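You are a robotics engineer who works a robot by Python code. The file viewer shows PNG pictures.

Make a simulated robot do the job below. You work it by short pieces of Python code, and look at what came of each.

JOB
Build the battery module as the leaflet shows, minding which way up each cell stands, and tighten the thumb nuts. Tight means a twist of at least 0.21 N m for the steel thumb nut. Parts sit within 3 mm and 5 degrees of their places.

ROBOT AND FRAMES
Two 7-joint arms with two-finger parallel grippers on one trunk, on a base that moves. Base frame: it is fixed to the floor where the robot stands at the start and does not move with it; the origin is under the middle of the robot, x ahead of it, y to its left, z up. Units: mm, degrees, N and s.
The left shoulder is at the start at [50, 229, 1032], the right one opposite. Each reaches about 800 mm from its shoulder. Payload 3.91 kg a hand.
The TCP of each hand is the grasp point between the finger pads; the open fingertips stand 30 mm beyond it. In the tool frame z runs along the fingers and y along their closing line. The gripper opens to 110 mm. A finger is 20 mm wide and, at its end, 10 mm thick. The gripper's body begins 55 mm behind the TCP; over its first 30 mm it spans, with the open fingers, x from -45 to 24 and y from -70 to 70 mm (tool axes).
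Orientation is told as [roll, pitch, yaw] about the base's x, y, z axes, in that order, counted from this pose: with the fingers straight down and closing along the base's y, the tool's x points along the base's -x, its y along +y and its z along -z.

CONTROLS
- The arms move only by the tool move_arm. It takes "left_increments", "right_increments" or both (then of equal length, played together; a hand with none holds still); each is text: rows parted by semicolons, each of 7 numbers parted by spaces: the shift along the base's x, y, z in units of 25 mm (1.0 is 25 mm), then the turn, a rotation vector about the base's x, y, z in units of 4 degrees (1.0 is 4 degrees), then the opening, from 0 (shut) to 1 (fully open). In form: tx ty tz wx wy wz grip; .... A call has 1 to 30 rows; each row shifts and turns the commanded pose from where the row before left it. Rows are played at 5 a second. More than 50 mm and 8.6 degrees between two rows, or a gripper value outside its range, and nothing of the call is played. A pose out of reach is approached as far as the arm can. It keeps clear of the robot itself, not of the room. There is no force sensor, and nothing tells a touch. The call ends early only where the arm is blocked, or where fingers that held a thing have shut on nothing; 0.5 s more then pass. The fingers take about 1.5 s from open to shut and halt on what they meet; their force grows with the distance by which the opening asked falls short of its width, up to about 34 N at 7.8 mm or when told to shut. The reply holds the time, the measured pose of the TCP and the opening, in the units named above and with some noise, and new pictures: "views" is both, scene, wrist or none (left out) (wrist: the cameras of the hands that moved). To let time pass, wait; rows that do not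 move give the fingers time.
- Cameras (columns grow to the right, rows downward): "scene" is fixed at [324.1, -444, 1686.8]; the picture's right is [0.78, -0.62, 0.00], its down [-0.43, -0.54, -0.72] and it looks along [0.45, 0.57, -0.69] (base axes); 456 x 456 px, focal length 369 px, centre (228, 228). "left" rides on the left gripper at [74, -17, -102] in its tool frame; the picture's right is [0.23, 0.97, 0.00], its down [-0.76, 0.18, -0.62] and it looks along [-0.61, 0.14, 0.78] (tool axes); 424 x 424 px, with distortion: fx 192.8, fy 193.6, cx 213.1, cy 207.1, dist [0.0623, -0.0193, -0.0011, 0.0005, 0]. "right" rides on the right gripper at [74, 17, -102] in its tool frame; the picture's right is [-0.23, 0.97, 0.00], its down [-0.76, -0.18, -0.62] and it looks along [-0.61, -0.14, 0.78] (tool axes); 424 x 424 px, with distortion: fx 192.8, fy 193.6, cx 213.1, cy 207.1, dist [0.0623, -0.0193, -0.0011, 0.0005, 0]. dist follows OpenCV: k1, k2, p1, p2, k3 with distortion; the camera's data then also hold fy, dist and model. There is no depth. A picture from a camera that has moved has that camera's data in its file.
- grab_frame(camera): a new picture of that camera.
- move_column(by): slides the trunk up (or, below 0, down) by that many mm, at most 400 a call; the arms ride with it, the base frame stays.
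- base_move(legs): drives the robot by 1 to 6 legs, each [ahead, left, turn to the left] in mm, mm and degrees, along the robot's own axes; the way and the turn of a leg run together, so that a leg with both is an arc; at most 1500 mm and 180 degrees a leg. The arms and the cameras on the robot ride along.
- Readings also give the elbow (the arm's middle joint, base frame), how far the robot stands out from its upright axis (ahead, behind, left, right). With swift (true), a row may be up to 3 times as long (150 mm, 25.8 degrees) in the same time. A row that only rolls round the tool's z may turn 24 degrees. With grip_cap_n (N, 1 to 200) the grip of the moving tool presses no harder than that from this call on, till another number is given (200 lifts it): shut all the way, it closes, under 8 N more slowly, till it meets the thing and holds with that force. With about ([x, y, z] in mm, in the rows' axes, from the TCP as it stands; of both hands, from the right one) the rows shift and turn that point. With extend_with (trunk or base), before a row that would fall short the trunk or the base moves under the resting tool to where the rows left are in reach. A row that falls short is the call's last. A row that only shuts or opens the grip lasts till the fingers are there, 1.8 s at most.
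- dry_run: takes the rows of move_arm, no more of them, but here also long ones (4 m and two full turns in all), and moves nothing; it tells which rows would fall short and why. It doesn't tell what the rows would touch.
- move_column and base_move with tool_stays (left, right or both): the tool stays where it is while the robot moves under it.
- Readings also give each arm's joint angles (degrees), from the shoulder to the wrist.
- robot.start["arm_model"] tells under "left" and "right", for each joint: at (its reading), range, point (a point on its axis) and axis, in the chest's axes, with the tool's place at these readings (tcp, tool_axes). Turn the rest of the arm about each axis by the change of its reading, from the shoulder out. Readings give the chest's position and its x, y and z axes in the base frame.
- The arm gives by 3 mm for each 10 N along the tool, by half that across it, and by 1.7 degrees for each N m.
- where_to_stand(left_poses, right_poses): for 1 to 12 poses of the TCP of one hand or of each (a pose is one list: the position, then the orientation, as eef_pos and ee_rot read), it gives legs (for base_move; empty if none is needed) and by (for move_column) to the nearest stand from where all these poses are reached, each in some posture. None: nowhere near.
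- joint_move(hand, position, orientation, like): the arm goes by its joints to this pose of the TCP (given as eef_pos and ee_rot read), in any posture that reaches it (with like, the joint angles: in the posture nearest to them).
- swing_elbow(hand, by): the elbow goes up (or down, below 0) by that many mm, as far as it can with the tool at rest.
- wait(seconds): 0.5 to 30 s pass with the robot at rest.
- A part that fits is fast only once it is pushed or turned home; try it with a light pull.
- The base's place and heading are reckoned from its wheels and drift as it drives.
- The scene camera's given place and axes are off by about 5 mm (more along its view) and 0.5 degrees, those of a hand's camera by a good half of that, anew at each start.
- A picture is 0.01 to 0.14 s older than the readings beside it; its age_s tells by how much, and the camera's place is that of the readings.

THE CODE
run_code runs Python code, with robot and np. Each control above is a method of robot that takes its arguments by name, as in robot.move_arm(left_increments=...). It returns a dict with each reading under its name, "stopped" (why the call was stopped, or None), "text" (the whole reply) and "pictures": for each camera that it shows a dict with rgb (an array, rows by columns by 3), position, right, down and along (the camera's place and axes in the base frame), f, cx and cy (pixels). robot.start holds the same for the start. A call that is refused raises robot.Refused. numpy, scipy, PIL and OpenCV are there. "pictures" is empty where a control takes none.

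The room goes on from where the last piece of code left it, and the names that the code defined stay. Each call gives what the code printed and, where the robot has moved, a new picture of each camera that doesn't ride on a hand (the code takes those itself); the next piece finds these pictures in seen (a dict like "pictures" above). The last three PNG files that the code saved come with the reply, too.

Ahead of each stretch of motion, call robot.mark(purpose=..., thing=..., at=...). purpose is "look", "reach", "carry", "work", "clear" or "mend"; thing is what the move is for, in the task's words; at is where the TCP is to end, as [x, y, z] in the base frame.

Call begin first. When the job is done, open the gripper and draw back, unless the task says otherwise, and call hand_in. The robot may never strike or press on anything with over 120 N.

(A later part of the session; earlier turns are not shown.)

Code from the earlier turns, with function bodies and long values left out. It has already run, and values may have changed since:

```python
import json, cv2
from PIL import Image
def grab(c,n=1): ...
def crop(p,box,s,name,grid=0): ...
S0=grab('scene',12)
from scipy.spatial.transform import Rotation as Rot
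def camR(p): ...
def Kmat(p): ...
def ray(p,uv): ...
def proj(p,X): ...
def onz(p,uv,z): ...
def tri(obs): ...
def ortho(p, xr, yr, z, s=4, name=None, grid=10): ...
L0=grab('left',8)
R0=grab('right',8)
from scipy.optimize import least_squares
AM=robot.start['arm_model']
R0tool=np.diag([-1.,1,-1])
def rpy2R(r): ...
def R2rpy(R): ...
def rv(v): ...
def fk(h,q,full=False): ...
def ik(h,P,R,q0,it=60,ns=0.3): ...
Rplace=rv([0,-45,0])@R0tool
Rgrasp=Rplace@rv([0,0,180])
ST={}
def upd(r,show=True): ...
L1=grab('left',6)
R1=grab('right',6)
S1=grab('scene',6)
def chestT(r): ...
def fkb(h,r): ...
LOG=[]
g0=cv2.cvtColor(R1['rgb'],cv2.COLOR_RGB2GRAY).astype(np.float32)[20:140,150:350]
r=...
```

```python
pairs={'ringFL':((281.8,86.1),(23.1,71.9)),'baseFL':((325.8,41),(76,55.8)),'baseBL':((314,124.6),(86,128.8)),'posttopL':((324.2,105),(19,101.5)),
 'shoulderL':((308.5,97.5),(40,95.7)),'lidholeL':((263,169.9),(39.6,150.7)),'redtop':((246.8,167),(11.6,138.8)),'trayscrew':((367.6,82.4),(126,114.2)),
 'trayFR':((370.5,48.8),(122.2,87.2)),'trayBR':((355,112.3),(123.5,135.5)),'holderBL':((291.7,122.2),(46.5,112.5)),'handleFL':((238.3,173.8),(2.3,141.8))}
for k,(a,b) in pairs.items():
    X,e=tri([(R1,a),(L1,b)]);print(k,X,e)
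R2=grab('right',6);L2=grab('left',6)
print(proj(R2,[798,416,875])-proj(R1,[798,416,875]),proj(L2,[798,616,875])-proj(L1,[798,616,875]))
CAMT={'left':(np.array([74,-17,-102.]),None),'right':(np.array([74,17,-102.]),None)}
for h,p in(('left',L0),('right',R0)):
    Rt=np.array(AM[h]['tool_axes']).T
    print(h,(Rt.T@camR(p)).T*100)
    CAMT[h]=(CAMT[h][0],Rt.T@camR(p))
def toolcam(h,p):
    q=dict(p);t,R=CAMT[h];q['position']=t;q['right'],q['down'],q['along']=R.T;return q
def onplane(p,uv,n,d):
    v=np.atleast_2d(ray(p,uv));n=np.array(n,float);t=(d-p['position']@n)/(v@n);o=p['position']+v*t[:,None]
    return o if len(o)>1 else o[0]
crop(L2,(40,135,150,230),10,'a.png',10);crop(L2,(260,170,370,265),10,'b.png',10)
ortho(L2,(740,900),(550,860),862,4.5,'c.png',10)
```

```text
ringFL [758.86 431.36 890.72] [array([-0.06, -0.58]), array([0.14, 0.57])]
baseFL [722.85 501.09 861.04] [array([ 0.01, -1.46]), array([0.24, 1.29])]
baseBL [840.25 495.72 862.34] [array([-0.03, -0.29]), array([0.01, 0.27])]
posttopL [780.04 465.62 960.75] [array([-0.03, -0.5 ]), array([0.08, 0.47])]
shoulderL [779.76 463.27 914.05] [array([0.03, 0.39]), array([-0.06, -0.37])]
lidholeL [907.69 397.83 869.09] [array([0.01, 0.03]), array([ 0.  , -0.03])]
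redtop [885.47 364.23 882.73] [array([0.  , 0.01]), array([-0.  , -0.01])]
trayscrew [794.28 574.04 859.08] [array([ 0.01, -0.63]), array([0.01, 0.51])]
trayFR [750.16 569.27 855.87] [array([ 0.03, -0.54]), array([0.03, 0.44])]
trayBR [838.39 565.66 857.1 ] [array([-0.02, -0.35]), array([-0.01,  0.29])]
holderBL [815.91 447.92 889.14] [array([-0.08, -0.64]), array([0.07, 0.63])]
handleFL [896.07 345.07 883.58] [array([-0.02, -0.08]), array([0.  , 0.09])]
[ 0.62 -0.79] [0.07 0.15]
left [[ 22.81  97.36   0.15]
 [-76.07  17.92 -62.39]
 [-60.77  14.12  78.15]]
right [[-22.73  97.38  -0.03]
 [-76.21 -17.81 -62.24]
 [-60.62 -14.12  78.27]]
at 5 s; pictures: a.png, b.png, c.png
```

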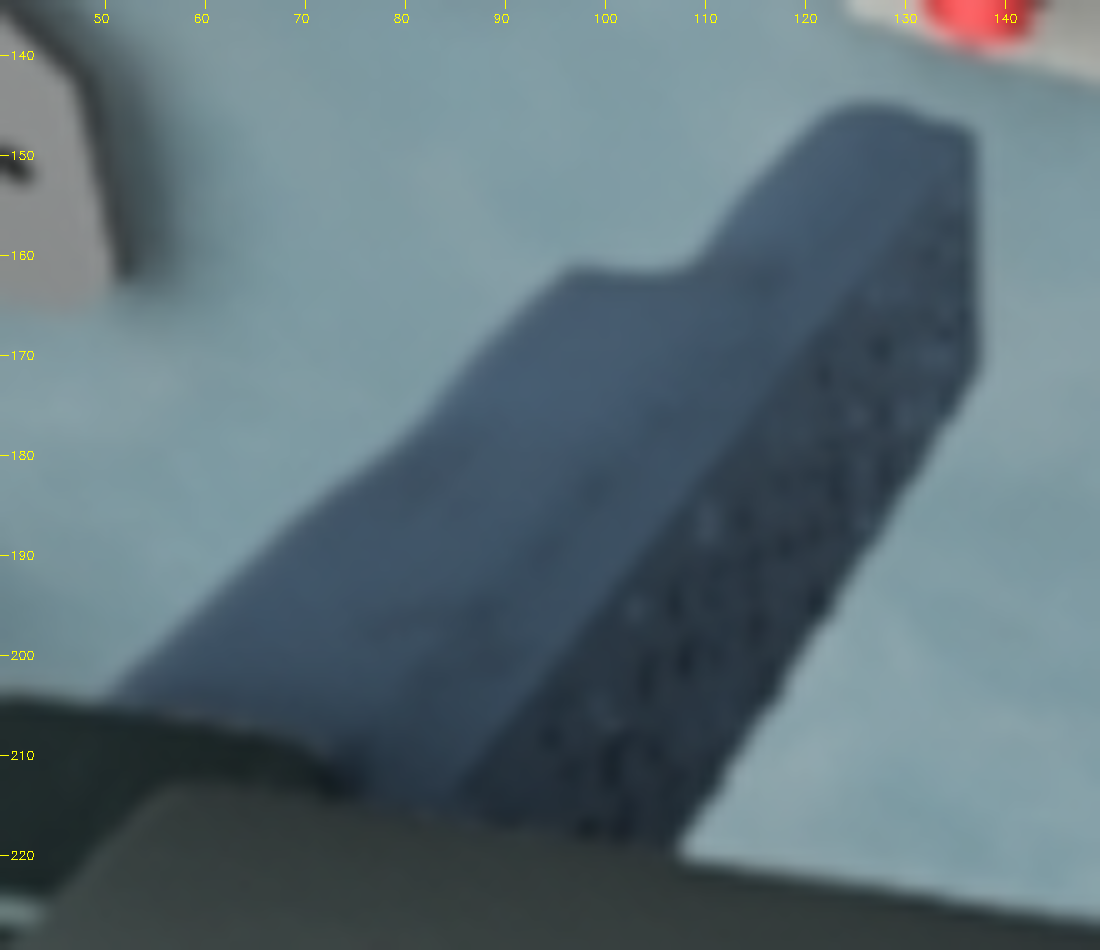

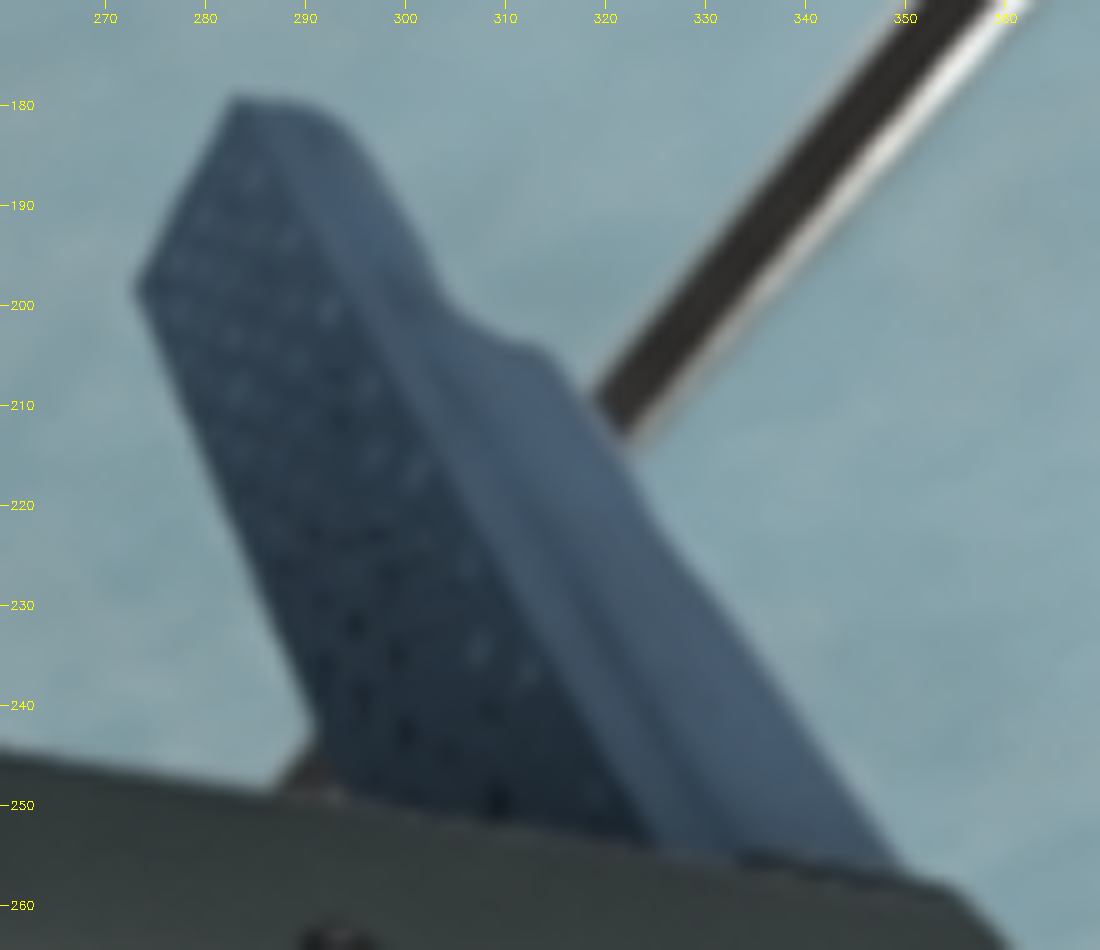

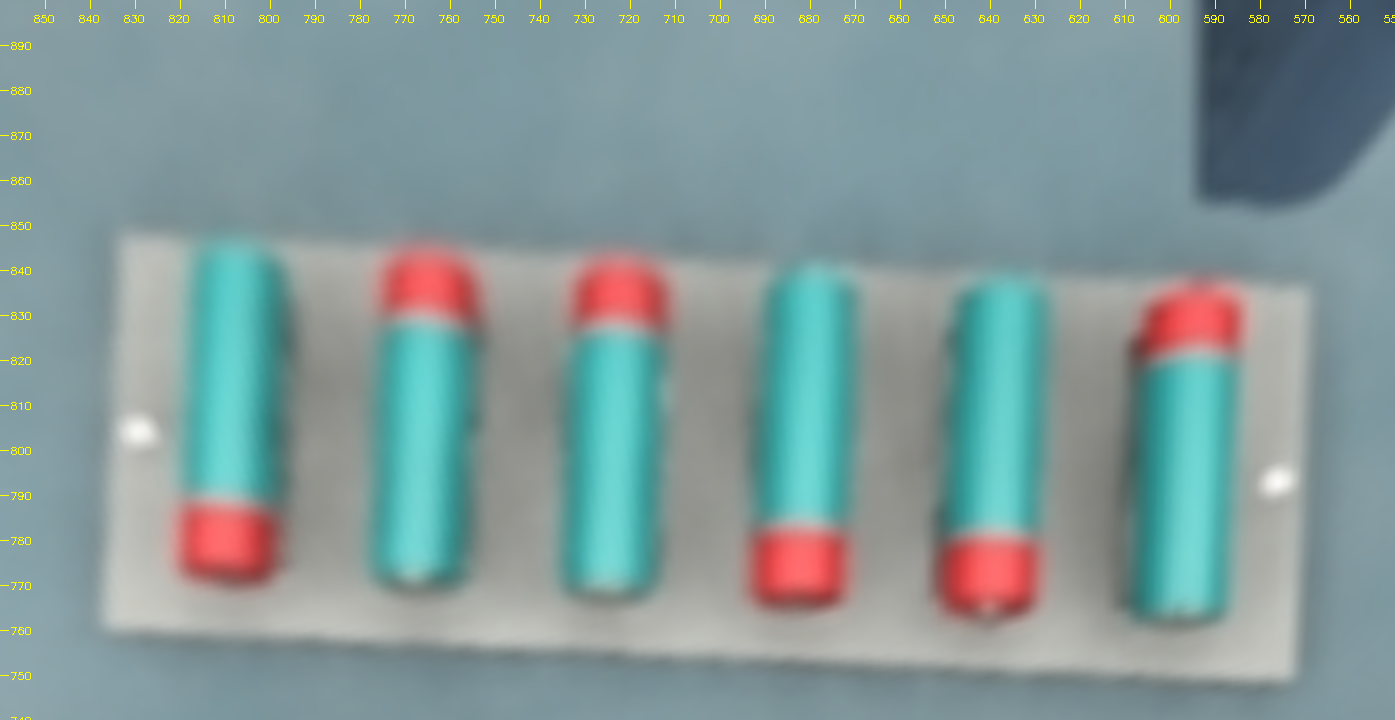

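```python
tc=toolcam('left',L2)
FC=np.array([[10,-55,30],[-10,-55,30],[10,55,30],[-10,55,30.]])
print(proj(tc,FC))
print(onplane(tc,[(137.2,147.6),(137.6,171.6),(107.3,219.5),(84,214)],[0,1,0],-55))
print(onplane(tc,[(282.6,178.8),(272.8,198.4),(293,248),(325.5,254)],[0,1,0],55))
print(onplane(tc,[(137.2,147.6),(122,146),(108.5,161),(96.5,161),(80,178),(68,187),(50.5,204),(84,214)],[1,0,0],10))
print(onplane(tc,[(282.6,178.8),(294,183),(304.5,200),(314,204.5),(325.5,222),(350,256),(325.5,254)],[1,0,0],10))
print(proj(toolcam('right',R2),FC))
crop(R2,(70,170,180,265),10,'a.png',10);crop(R2,(275,135,385,230),10,'b.png',10)
ortho(R2,(700,950),(270,520),890,5,'c.png',10)
```

```text
[[139.65 148.94]
 [139.9  173.87]
 [284.36 180.4 ]
 [273.47 200.49]]
[[ 13.17 -55.    24.59]
 [ -4.98 -55.    24.47]
 [ -5.28 -55.   -26.59]
 [ 13.23 -55.   -43.22]]
[[  9.25  55.    33.69]
 [ -9.8   55.    32.73]
 [-10.    55.   -20.69]
 [  9.91  55.   -40.26]]
[[ 10.   -56.98  31.19]
 [ 10.   -66.07  28.4 ]
 [ 10.   -65.63   5.44]
 [ 10.   -70.93   2.7 ]
 [ 10.   -70.25 -16.21]
 [ 10.   -71.07 -24.75]
 [ 10.   -70.73 -37.47]
 [ 10.   -57.02 -40.09]]
[[ 10.    54.16  32.12]
 [ 10.    62.74  28.96]
 [ 10.    62.73   6.72]
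 [ 10.    68.32   3.3 ]
 [ 10.    68.13 -14.07]
 [ 10.    69.08 -38.87]
 [ 10.    54.89 -40.35]]
[[142.07 180.69]
 [152.88 200.78]
 [286.78 149.4 ]
 [286.49 174.32]]
at 5 s; pictures: a.png, b.png, c.png
```

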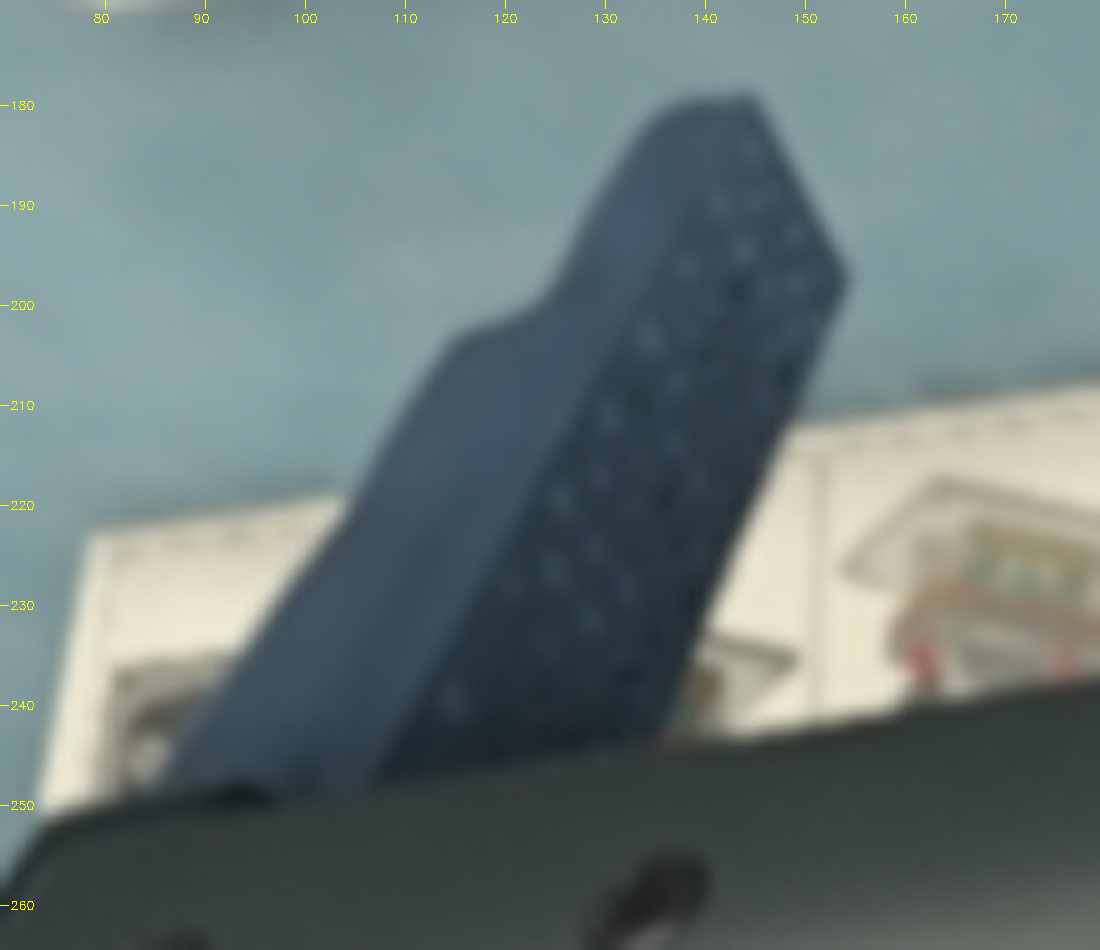

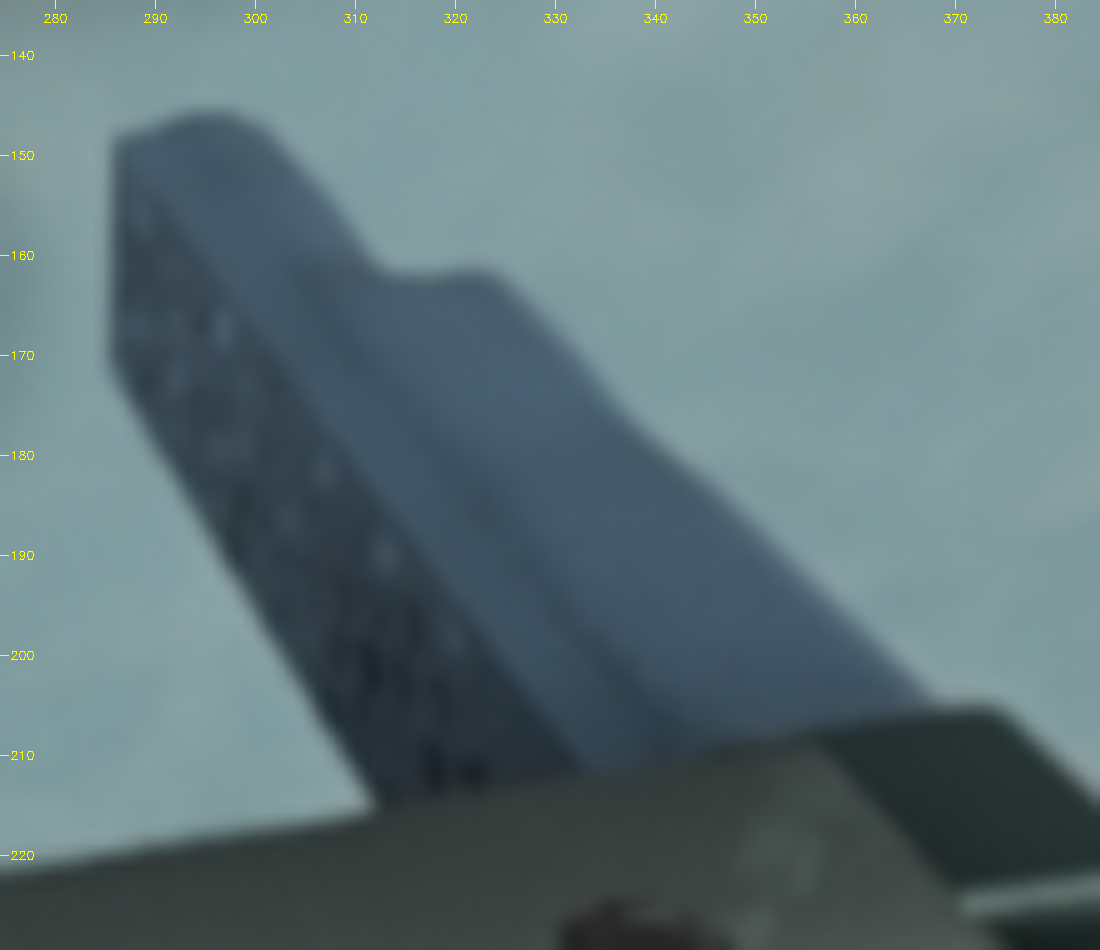

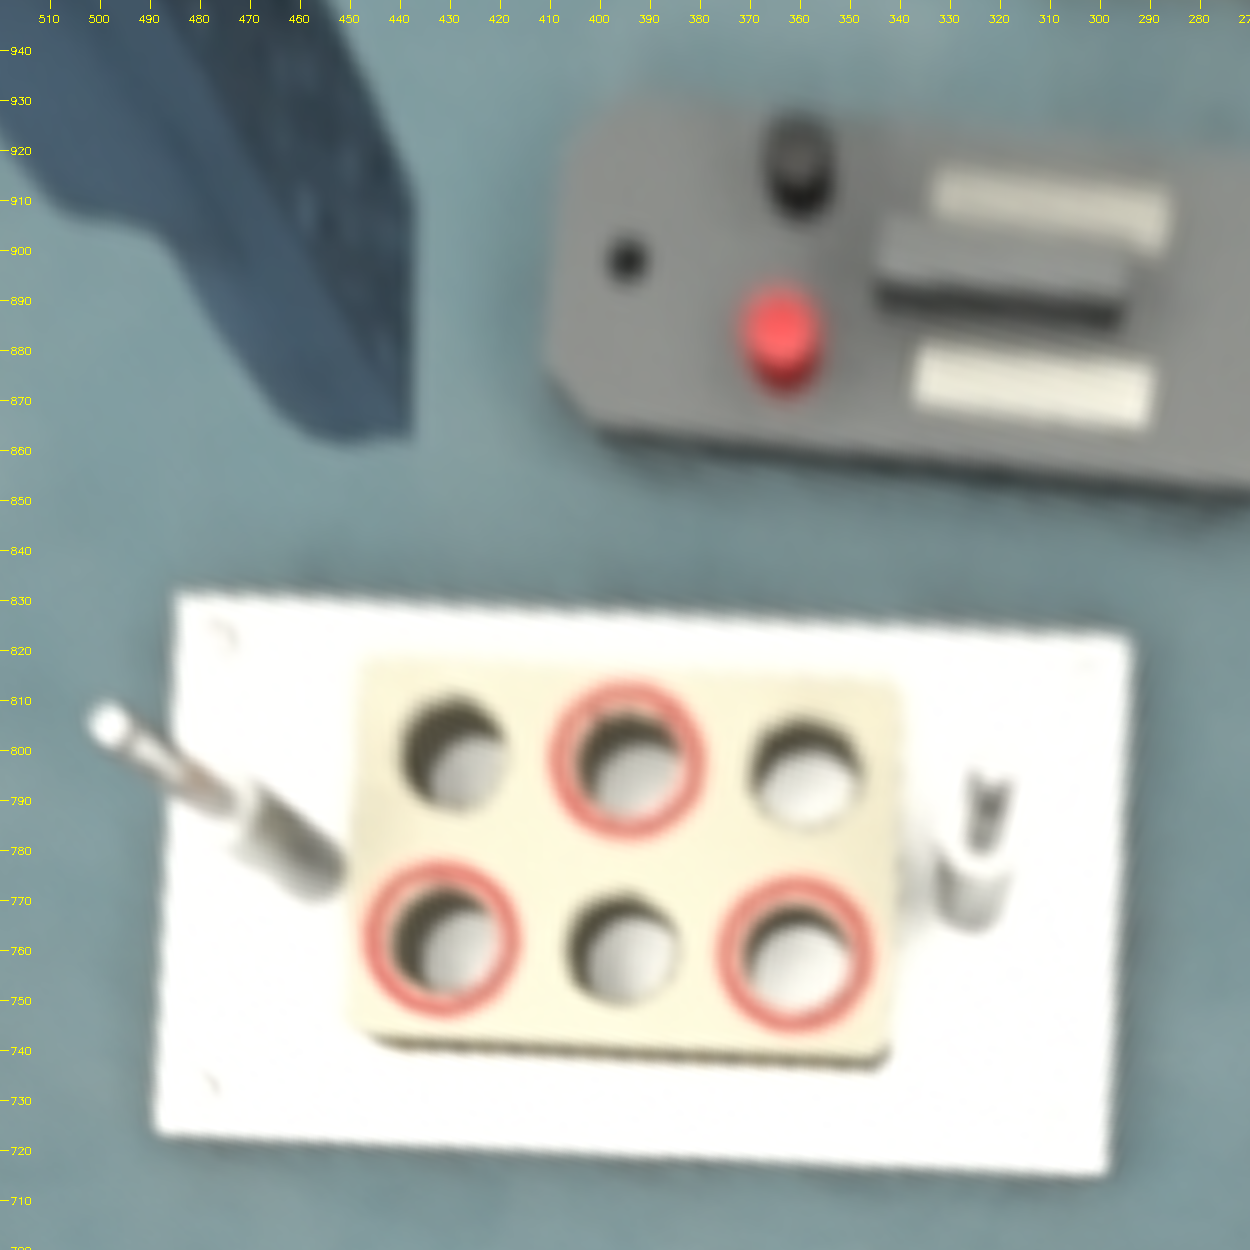

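```python
robot.mark(purpose='reach',thing='cells',at=[731,734,1173])
r=upd(robot.move_column(by=190,tool_stays='both'))
def Rtool(yaw,tilt,roll): return rv([0,0,yaw])@rv([0,-tilt,0])@R0tool@rv([0,0,roll])
def cur(h): return np.array(ST[h+'_eef_pos'],float),rpy2R(ST[h+'_ee_rot'])
def rows_from(P0,Rr0,poses,grips):
    out=[];P,R=np.array(P0,float),Rr0
    for (Pn,Rn),g in zip(poses,grips):
        d=(Pn-P)/25;w=np.degrees(Rot.from_matrix(Rn@R.T).as_rotvec())/4
        out.append(' '.join(f'{v:.5f}' for v in [*d,*w,g]));P,R=Pn,Rn
    return '; '.join(out)
def slerp(Ra,Rb,s): return Rot.from_rotvec(s*Rot.from_matrix(Rb@Ra.T).as_rotvec()).as_matrix()@Ra
P0,Rr0=cur('left');P1=np.array([745,640,985.])
for sg in(1,-1):
    ss=np.linspace(0,1,26)[1:]
    poses=[(P0+(P1-P0)*s,Rtool(-2.5*s,55*s,sg*180*s)) for s in ss]
    print(sg,robot.dry_run(left_increments=rows_from(P0,Rr0,poses,[.4]*25))['text'])
c,Rc=chestT(ST)
q,e,m,el=ik('left',Rc.T@(P1-c),Rc.T@Rtool(-2.5,55,180),[24,66,-59,120,9,-53,-107]);print(q,e,m,el+c)
q0=np.array(ST['left_joint angles'])
for s in np.linspace(0,1,9):
    P,R,pts,_=fk('left',q0+(q-q0)*s,True);print(np.round(P+c),np.round(pts[5]+c),np.round(pts[3]+c),R[:,2])
```

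```text
t 8.7 stopped None
left [731.4, 734.9, 1173.9] [-0.1, -0.1, -0.3] 110.1 [-11.1, 115.7, 18.9, 104.5, 116.0, -89.8, 21.2] [448.8, 827.9, 1356.5]
right [763.9, 319.4, 1141.9] [0.0, 0.1, -0.4] 110.1 [104.0, 15.2, -86.7, 94.0, -75.9, 95.9, -100.1] [691.3, 30.0, 1296.7]
[349.1, 324.7, -0.1] [348.2, 322.6, 1220.4] [461.0, 295.0, 575.0, 345.0]
1 every row is in reach
-1 every row is in reach
[ 17.48  90.9  -51.45 139.8    1.4  -47.32 -91.59] 2.9123585721775947e-13 4.198906047584728 [ 413.26  861.76 1213.97]
[ 730.  736. 1171.] [ 730.  736. 1361.] [ 444.  828. 1354.] [-0.  0. -1.]
[ 732.  775. 1131.] [ 719.  745. 1318.] [ 434.  836. 1339.] [ 0.07  0.16 -0.98]
[ 734.  803. 1096.] [ 706.  747. 1276.] [ 425.  844. 1323.] [ 0.15  0.3  -0.94]
[ 738.  816. 1066.] [ 691.  743. 1235.] [ 419.  850. 1305.] [ 0.25  0.39 -0.89]
[ 743.  813. 1039.] [ 673.  733. 1197.] [ 414.  855. 1287.] [ 0.37  0.42 -0.83]
[ 749.  792. 1016.] [ 654.  717. 1162.] [ 411.  858. 1269.] [ 0.5   0.4  -0.77]
[753. 756. 999.] [ 633.  697. 1134.] [ 410.  861. 1250.] [ 0.63  0.31 -0.71]
[753. 704. 988.] [ 611.  673. 1111.] [ 410.  862. 1232.] [ 0.75  0.16 -0.65]
[743. 642. 985.] [ 588.  648. 1094.] [ 413.  862. 1214.] [ 0.82 -0.03 -0.57]
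at 9 s; pictures: scene
```

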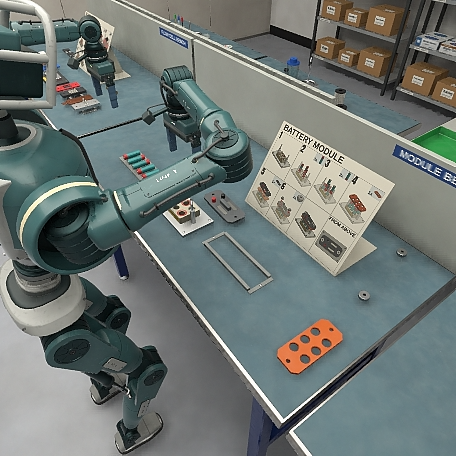

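```python
P0,Rr0=cur('left')
def seg(Pa,a,Pb,b,n):
    Pa,Pb,a,b=map(lambda v:np.array(v,float),(Pa,Pb,a,b))
    return [(Pa+(Pb-Pa)*s,Rtool(*(a+(b-a)*s))) for s in np.linspace(0,1,n+1)[1:]]
G=(-2.5,55,180);PL=(-2.5,35,0)
for cy,hx,hy in((638,762,431),(809,759,360),(596,798,429),(723,795,358)):
    poses=seg(P0,(0,0,0),(745,cy,960),G,6)+seg((745,cy,960),G,(762,cy,887),G,1)+seg((762,cy,887),G,(762,cy,940),G,1)+seg((762,cy,940),G,(hx-19,540,1020),(-2.5,35,60),6)+seg((hx-19,540,1020),(-2.5,35,60),(hx-19,hy,1030),PL,3)+seg((hx-19,hy,1030),PL,(hx-19,hy,936),PL,1)
    print(cy,robot.dry_run(left_increments=rows_from(P0,Rr0,poses,[.4]*30))['text'])
S2=grab('scene',4)
def overlay(p,box,s,name,curves=(),pts=(),flip=False):
    x0,y0,x1,y1=box
    im=cv2.resize(p['rgb'][y0:y1,x0:x1],None,fx=s,fy=s,interpolation=cv2.INTER_CUBIC).copy()
    f=lambda uv:np.round(((np.atleast_2d(uv)-[x0,y0]+.5)*s-.5)*16).astype(np.int32)
    cols=[(255,255,0),(255,0,255),(0,255,0),(0,90,255),(255,128,0)]
    for i,c in enumerate(curves):
        col=cols[0]
        if isinstance(c,tuple): c,k=c;col=cols[k]
        uv=np.atleast_2d(proj(p,c))
        if (uv[:,0]<-900).any(): continue
        cv2.polylines(im,[f(uv)],False,col,1,cv2.LINE_AA,4)
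    for X in pts:
        u=f(proj(p,X))[0];cv2.circle(im,(int(u[0]),int(u[1])),40,cols[1],1,cv2.LINE_AA,4)
    if flip: im=im[::-1,::-1]
    Image.fromarray(im).save(name)
def rect(x0,x1,y0,y1,z): return np.array([[x0,y0,z],[x1,y0,z],[x1,y1,z],[x0,y1,z],[x0,y0,z]],float)
cv=[(rect(-45,24,-70,70,-55)@Rr0.T+P0,0),(rect(-45,24,-70,70,-85)@Rr0.T+P0,1),(rect(-10,10,-65,-55,30)@Rr0.T+P0,2)]
overlay(S2,(50,0,140,120),10,'a.png',cv)
Pz=np.array([382.6,413.5,1173.4]);
cv=[(rect(-45,24,-70,70,-55)@R0tool.T+Pz,0),(rect(-45,24,-70,70,-85)@R0tool.T+Pz,1),(rect(-10,10,-65,-55,30)@R0tool.T+Pz,2)]
overlay(S0,(0,90,70,210),10,'b.png',cv)
Pz=np.array([417.5,-.6,1143]);
cv=[(rect(-45,24,-70,70,-55)@R0tool.T+Pz,0),(rect(-45,24,-70,70,-85)@R0tool.T+Pz,1),(rect(-10,10,-65,-55,30)@R0tool.T+Pz,2)]
overlay(S0,(30,200,170,340),8,'c.png',cv)
```

```text
638 every row is in reach
809 every row is in reach
596 left hand would fall short: row 7, 8, 17, 18 (row 7: joint 1, 2 at its end (1 is at the shoulder); short by 36.0 mm and 0.0 degrees; another posture of the arm reaches the last pose; with extend_with the robot looks for a place from which the rows are in reach)
723 every row is in reach
at 9 s; pictures: scene, a.png, b.png, c.png
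```

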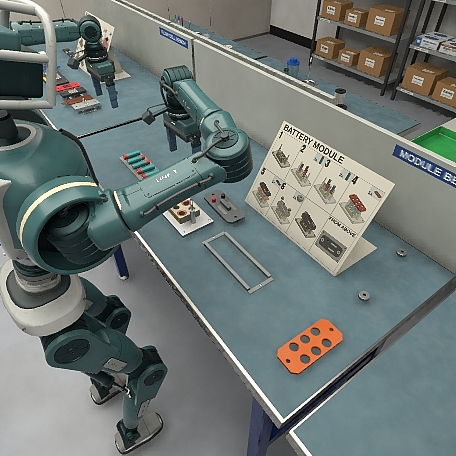

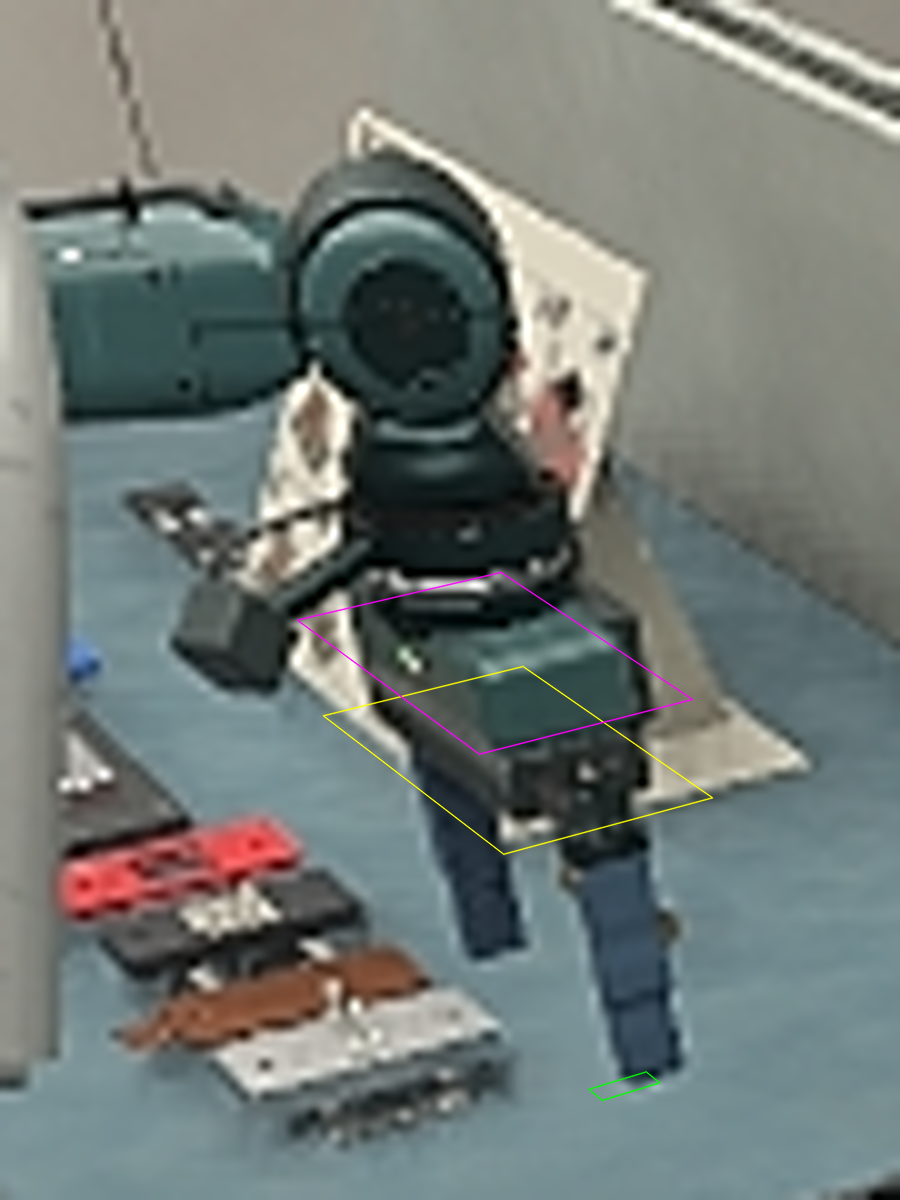

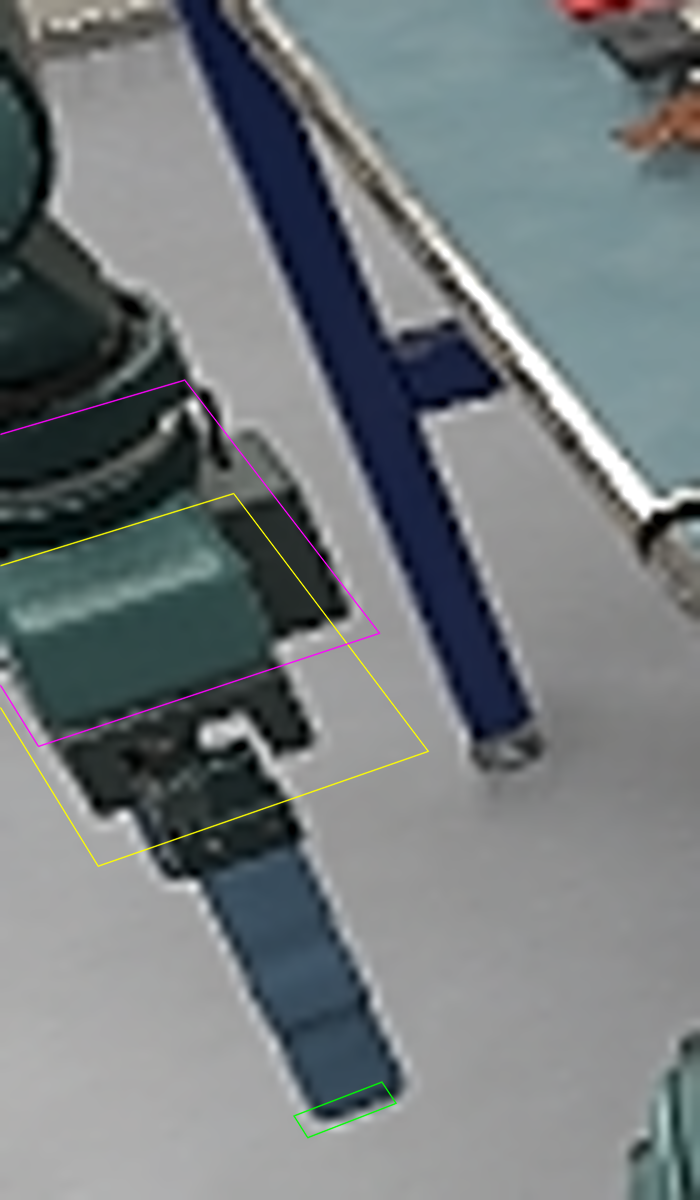

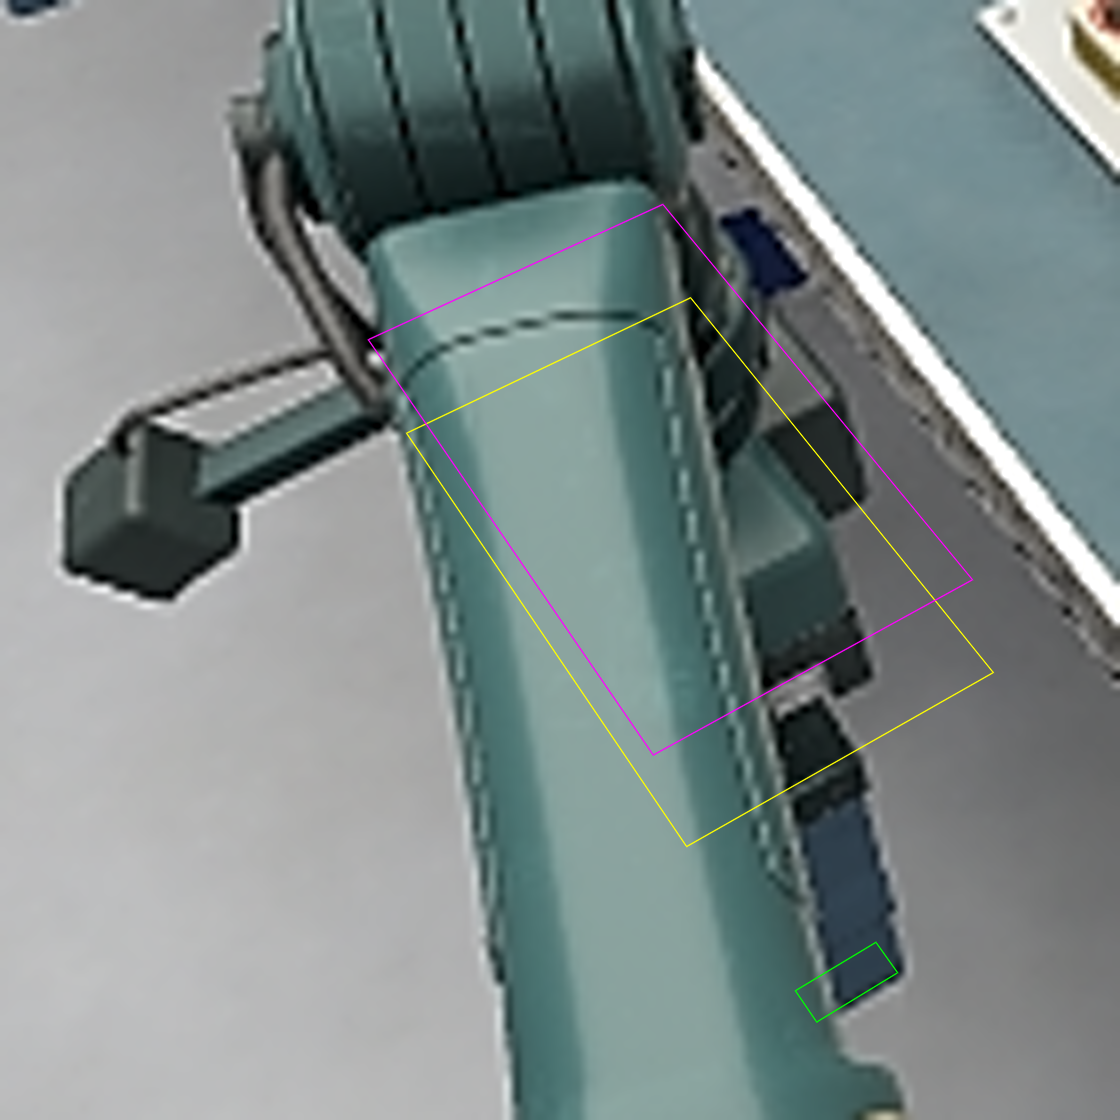

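```python
VIEWS={}
def snap(h,name,n=4):
    p=grab(h,n);p['hand']=h;p['st']=dict(ST);VIEWS[name]=p;return p
L2['hand']='left';R2['hand']='right';VIEWS['L2']=L2;VIEWS['R2']=R2
snap('left','L3');snap('right','R3')
P1=np.array([762,639,970.])
q,e,m,el=ik('left',Rc.T@(P1-c),Rc.T@Rtool(*G),[20,60,-50,135,0,-65,-110],ns=0);print(q,e,m,el+c)
robot.mark(purpose='reach',thing='cell',at=[762,639,887])
r=upd(robot.joint_move(hand='left',position=P1.tolist(),orientation=R2rpy(Rtool(*G)).tolist(),like=q.tolist()))
p=snap('left','L4');crop(p,(0,0,424,424),3,'a.png',20)
```

```text
[ 10.71  85.32 -43.74 135.56   2.71 -47.17 -96.41] 2.3437142008433856e-13 8.444368189432993 [ 419.6   859.4  1184.76]
t 12.0 stopped None
left [761.7, 639.8, 970.6] [-0.1, 55.0, 177.5] 110.1 [10.0, 84.9, -43.1, 135.4, 2.6, -47.3, -96.7] [423.3, 859.6, 1186.6]
right [764.2, 319.3, 1142.9] [0.0, 0.1, -0.4] 110.1 [104.2, 15.2, -86.9, 94.0, -75.8, 95.8, -100.1] [691.9, 31.9, 1296.2]
[349.1, 324.7, -0.1] [347.7, 323.4, 1221.6] [461.0, 295.0, 601.0, 345.0]
at 12 s; pictures: scene, a.png
```

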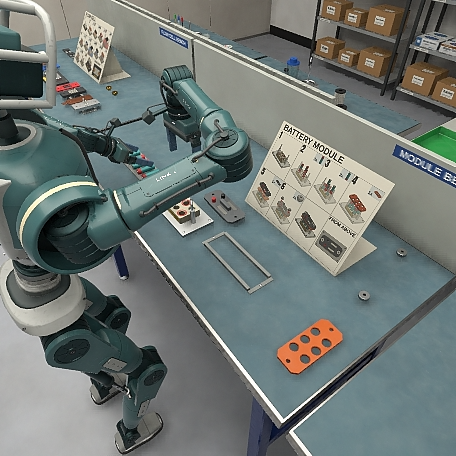

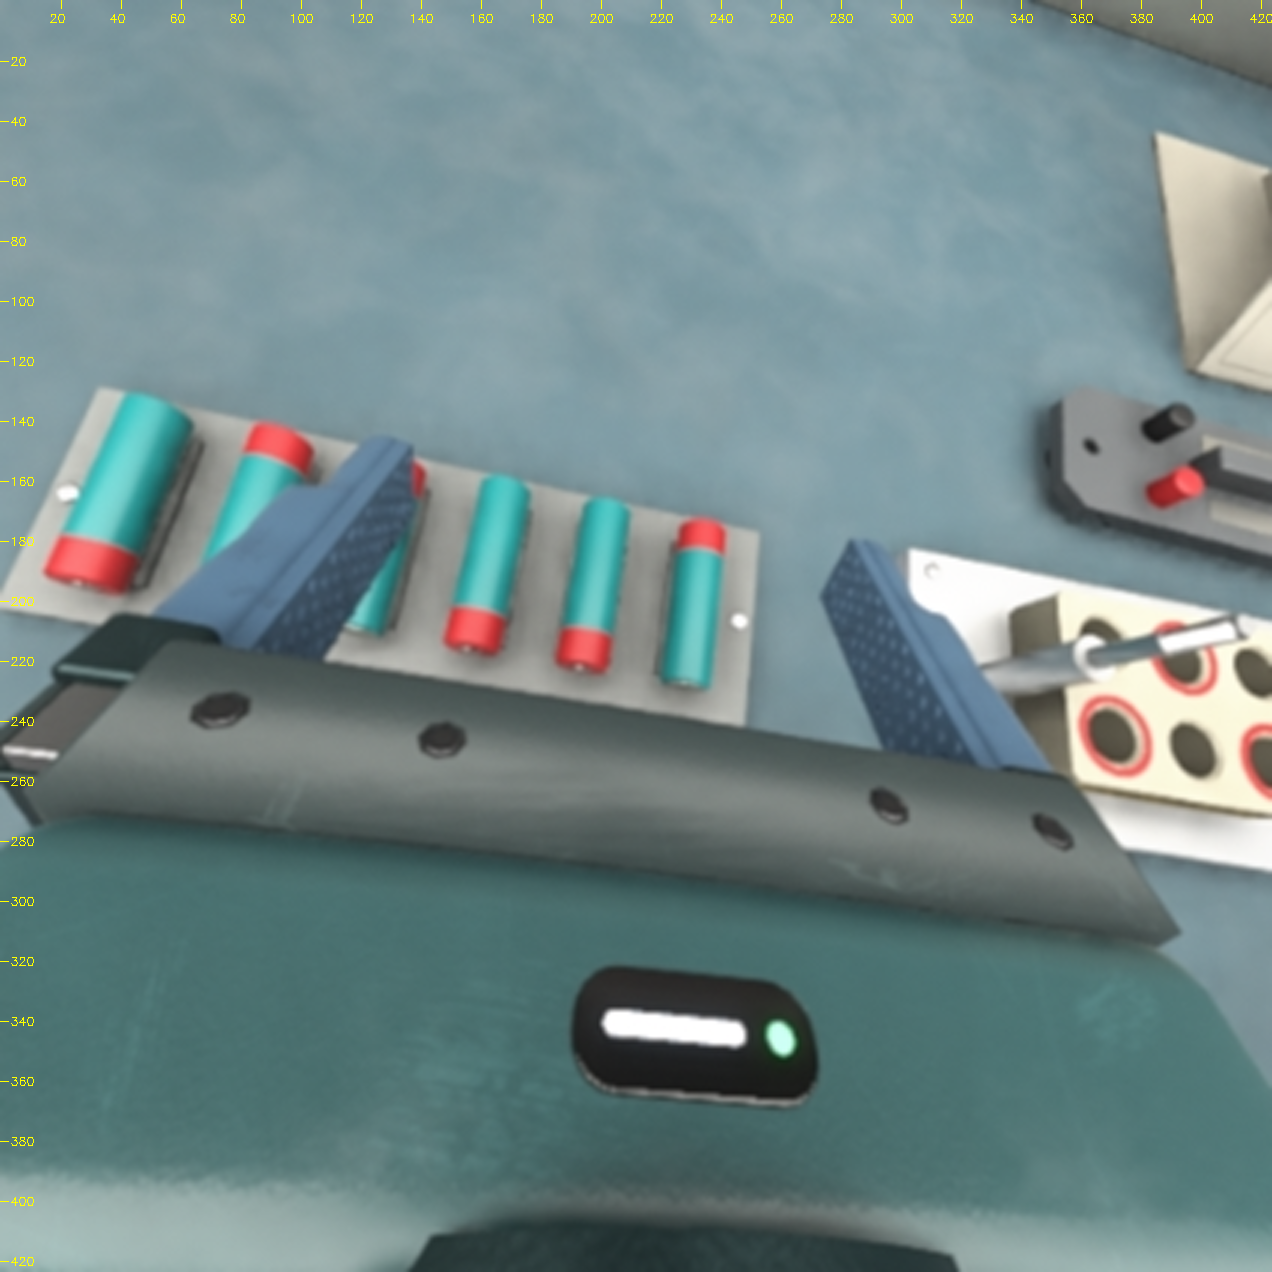

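```python
from scipy.ndimage import map_coordinates, gaussian_filter1d
from scipy.optimize import minimize
def chan(p,k):
    a=p['rgbf']
    if k=='red': return a[...,0]-a[...,1]
    if k=='teal': return a[...,1]-a[...,0]
    if k=='sat': return np.abs(a[...,1]-a[...,0])/(a[...,:2].sum(2)+20)*200
    if k=='orange': return a[...,0]-a[...,2]
    if k=='R': return a[...,0]
    return a.mean(2)
def samp(im,uv): return map_coordinates(im,[uv[...,1],uv[...,0]],order=1,mode='nearest')
def circ(c,r,n=48):
    a=np.linspace(0,2*np.pi,n+1);return np.array(c,float)+r*np.c_[np.cos(a),np.sin(a),0*a]
def ringfit(p,uv,z,r0=14):
    im=chan(p,'red');c=onz(p,uv,z);a=np.linspace(0,2*np.pi,48,endpoint=False);D=np.c_[np.cos(a),np.sin(a),0*a];r=r0
    for it in range(4):
        rr=np.linspace(r-4,r+4,41);pts=[];ws=[]
        for d in D:
            u=proj(p,c+rr[:,None]*d)
            if u.min()<1 or u.max()>422: continue
            v=samp(im,u);b=max(v[:4].min(),v[-4:].min());h=v.max()-b
            if h<15 or v.max()<30: continue
            w=np.clip(v-b-.4*h,0,None);pts.append(c+(w@rr/w.sum())*d);ws.append(h)
        if len(pts)<12: return None
        pts=np.array(pts)[np.array(ws)>.45*np.max(ws)]
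        s=least_squares(lambda x:np.linalg.norm(pts[:,:2]-x[:2],axis=1)-x[2],[*c[:2],r],loss='soft_l1',f_scale=.3)
        c=np.r_[s.x[:2],z];r=s.x[2]
    return proj(p,c),r,len(pts),np.std(s.fun)
def blob(p,uv,sign,rad=5,k='gray'):
    im=chan(p,k)*sign;uv=np.array(uv,float)
    for it in range(4):
        g=np.mgrid[-rad:rad+.01:.25,-rad:rad+.01:.25].reshape(2,-1).T;n=np.linalg.norm(g,axis=1);g=g[n<=rad];n=n[n<=rad]
        v=samp(im,uv+g);b=np.median(v[n>rad-1]);w=np.clip(v-b-.4*(v.max()-b),0,None);uv=uv+w@g/w.sum()
    return uv
OBS={}
def addring(v,n,uv,z=889):
    o=ringfit(VIEWS[v],uv,z);print(v,n,o)
    if o: OBS.setdefault(v,{})[n]=(o[0],.15 if o[2]>36 else .35)
def addblob(v,n,uv,sg,rad=5,sd=.25): OBS.setdefault(v,{})[n]=(blob(VIEWS[v],uv,sg,rad),sd)
def addpt(v,n,uv,sd=.5): OBS.setdefault(v,{})[n]=(np.array(uv,float),sd)
for v in('R2','R3'):
    addring(v,'FL',(282,86));addring(v,'FR',(236,97));addring(v,'BM',(259,117));addblob(v,'sR',(368,82.5),1);addblob(v,'lidL',(263.6,170),-1,4);addblob(v,'lidR',(199,178),-1,4)
    addblob(v,'railL',(172.5,131),1,3);addblob(v,'railR',(65,151),1,3)
for v in('L2','L3'):
    addring(v,'FL',(23,72));addblob(v,'sR',(126,114.2),1,3.5);addblob(v,'sL',(247,149),1,3.5);addblob(v,'lidL',(39.6,150.7),-1,4)
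addring('L4','FL',(371,245));addring('L4','BM',(394,219));addblob('L4','sR',(246,206.5),1,4.5);addblob('L4','sL',(22.5,164),1,5);addblob('L4','lidL',(363.5,148.3),-1,5)
crop(p,(300,120,424,280),8,'a.png',10);crop(p,(0,120,140,230),9,'b.png',10);crop(p,(135,145,265,250),10,'c.png',10)
```

```text
R2 FL (array([282.4 ,  87.07]), np.float64(13.707701096778752), 48, np.float64(0.09957527183985998))
R2 FR (array([236.59,  97.69]), np.float64(13.71037538545622), 48, np.float64(0.05078047149135929))
R2 BM (array([259.74, 117.92]), np.float64(13.621796216710674), 48, np.float64(0.08273110243710592))
R3 FL (array([282.57,  87.41]), np.float64(13.581485009444565), 48, np.float64(0.08159990494792256))
R3 FR (array([236.63,  98.03]), np.float64(13.645153220561895), 48, np.float64(0.06910891363599937))
R3 BM (array([259.8 , 118.31]), np.float64(13.461008500649662), 48, np.float64(0.051755820585982576))
L2 FL (array([24.13, 72.9 ]), np.float64(13.996958847350829), 39, np.float64(0.08824183618394807))
L3 FL (array([23.48, 72.91]), np.float64(13.975451514387732), 38, np.float64(0.08762440065307199))
L4 FL (array([371.54, 244.63]), np.float64(14.017365768638495), 48, np.float64(0.05552411055149998))
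L4 BM (array([394.11, 218.6 ]), np.float64(14.08283606589678), 33, np.float64(0.15689440593622284))
at 12 s; pictures: a.png, b.png, c.png
```

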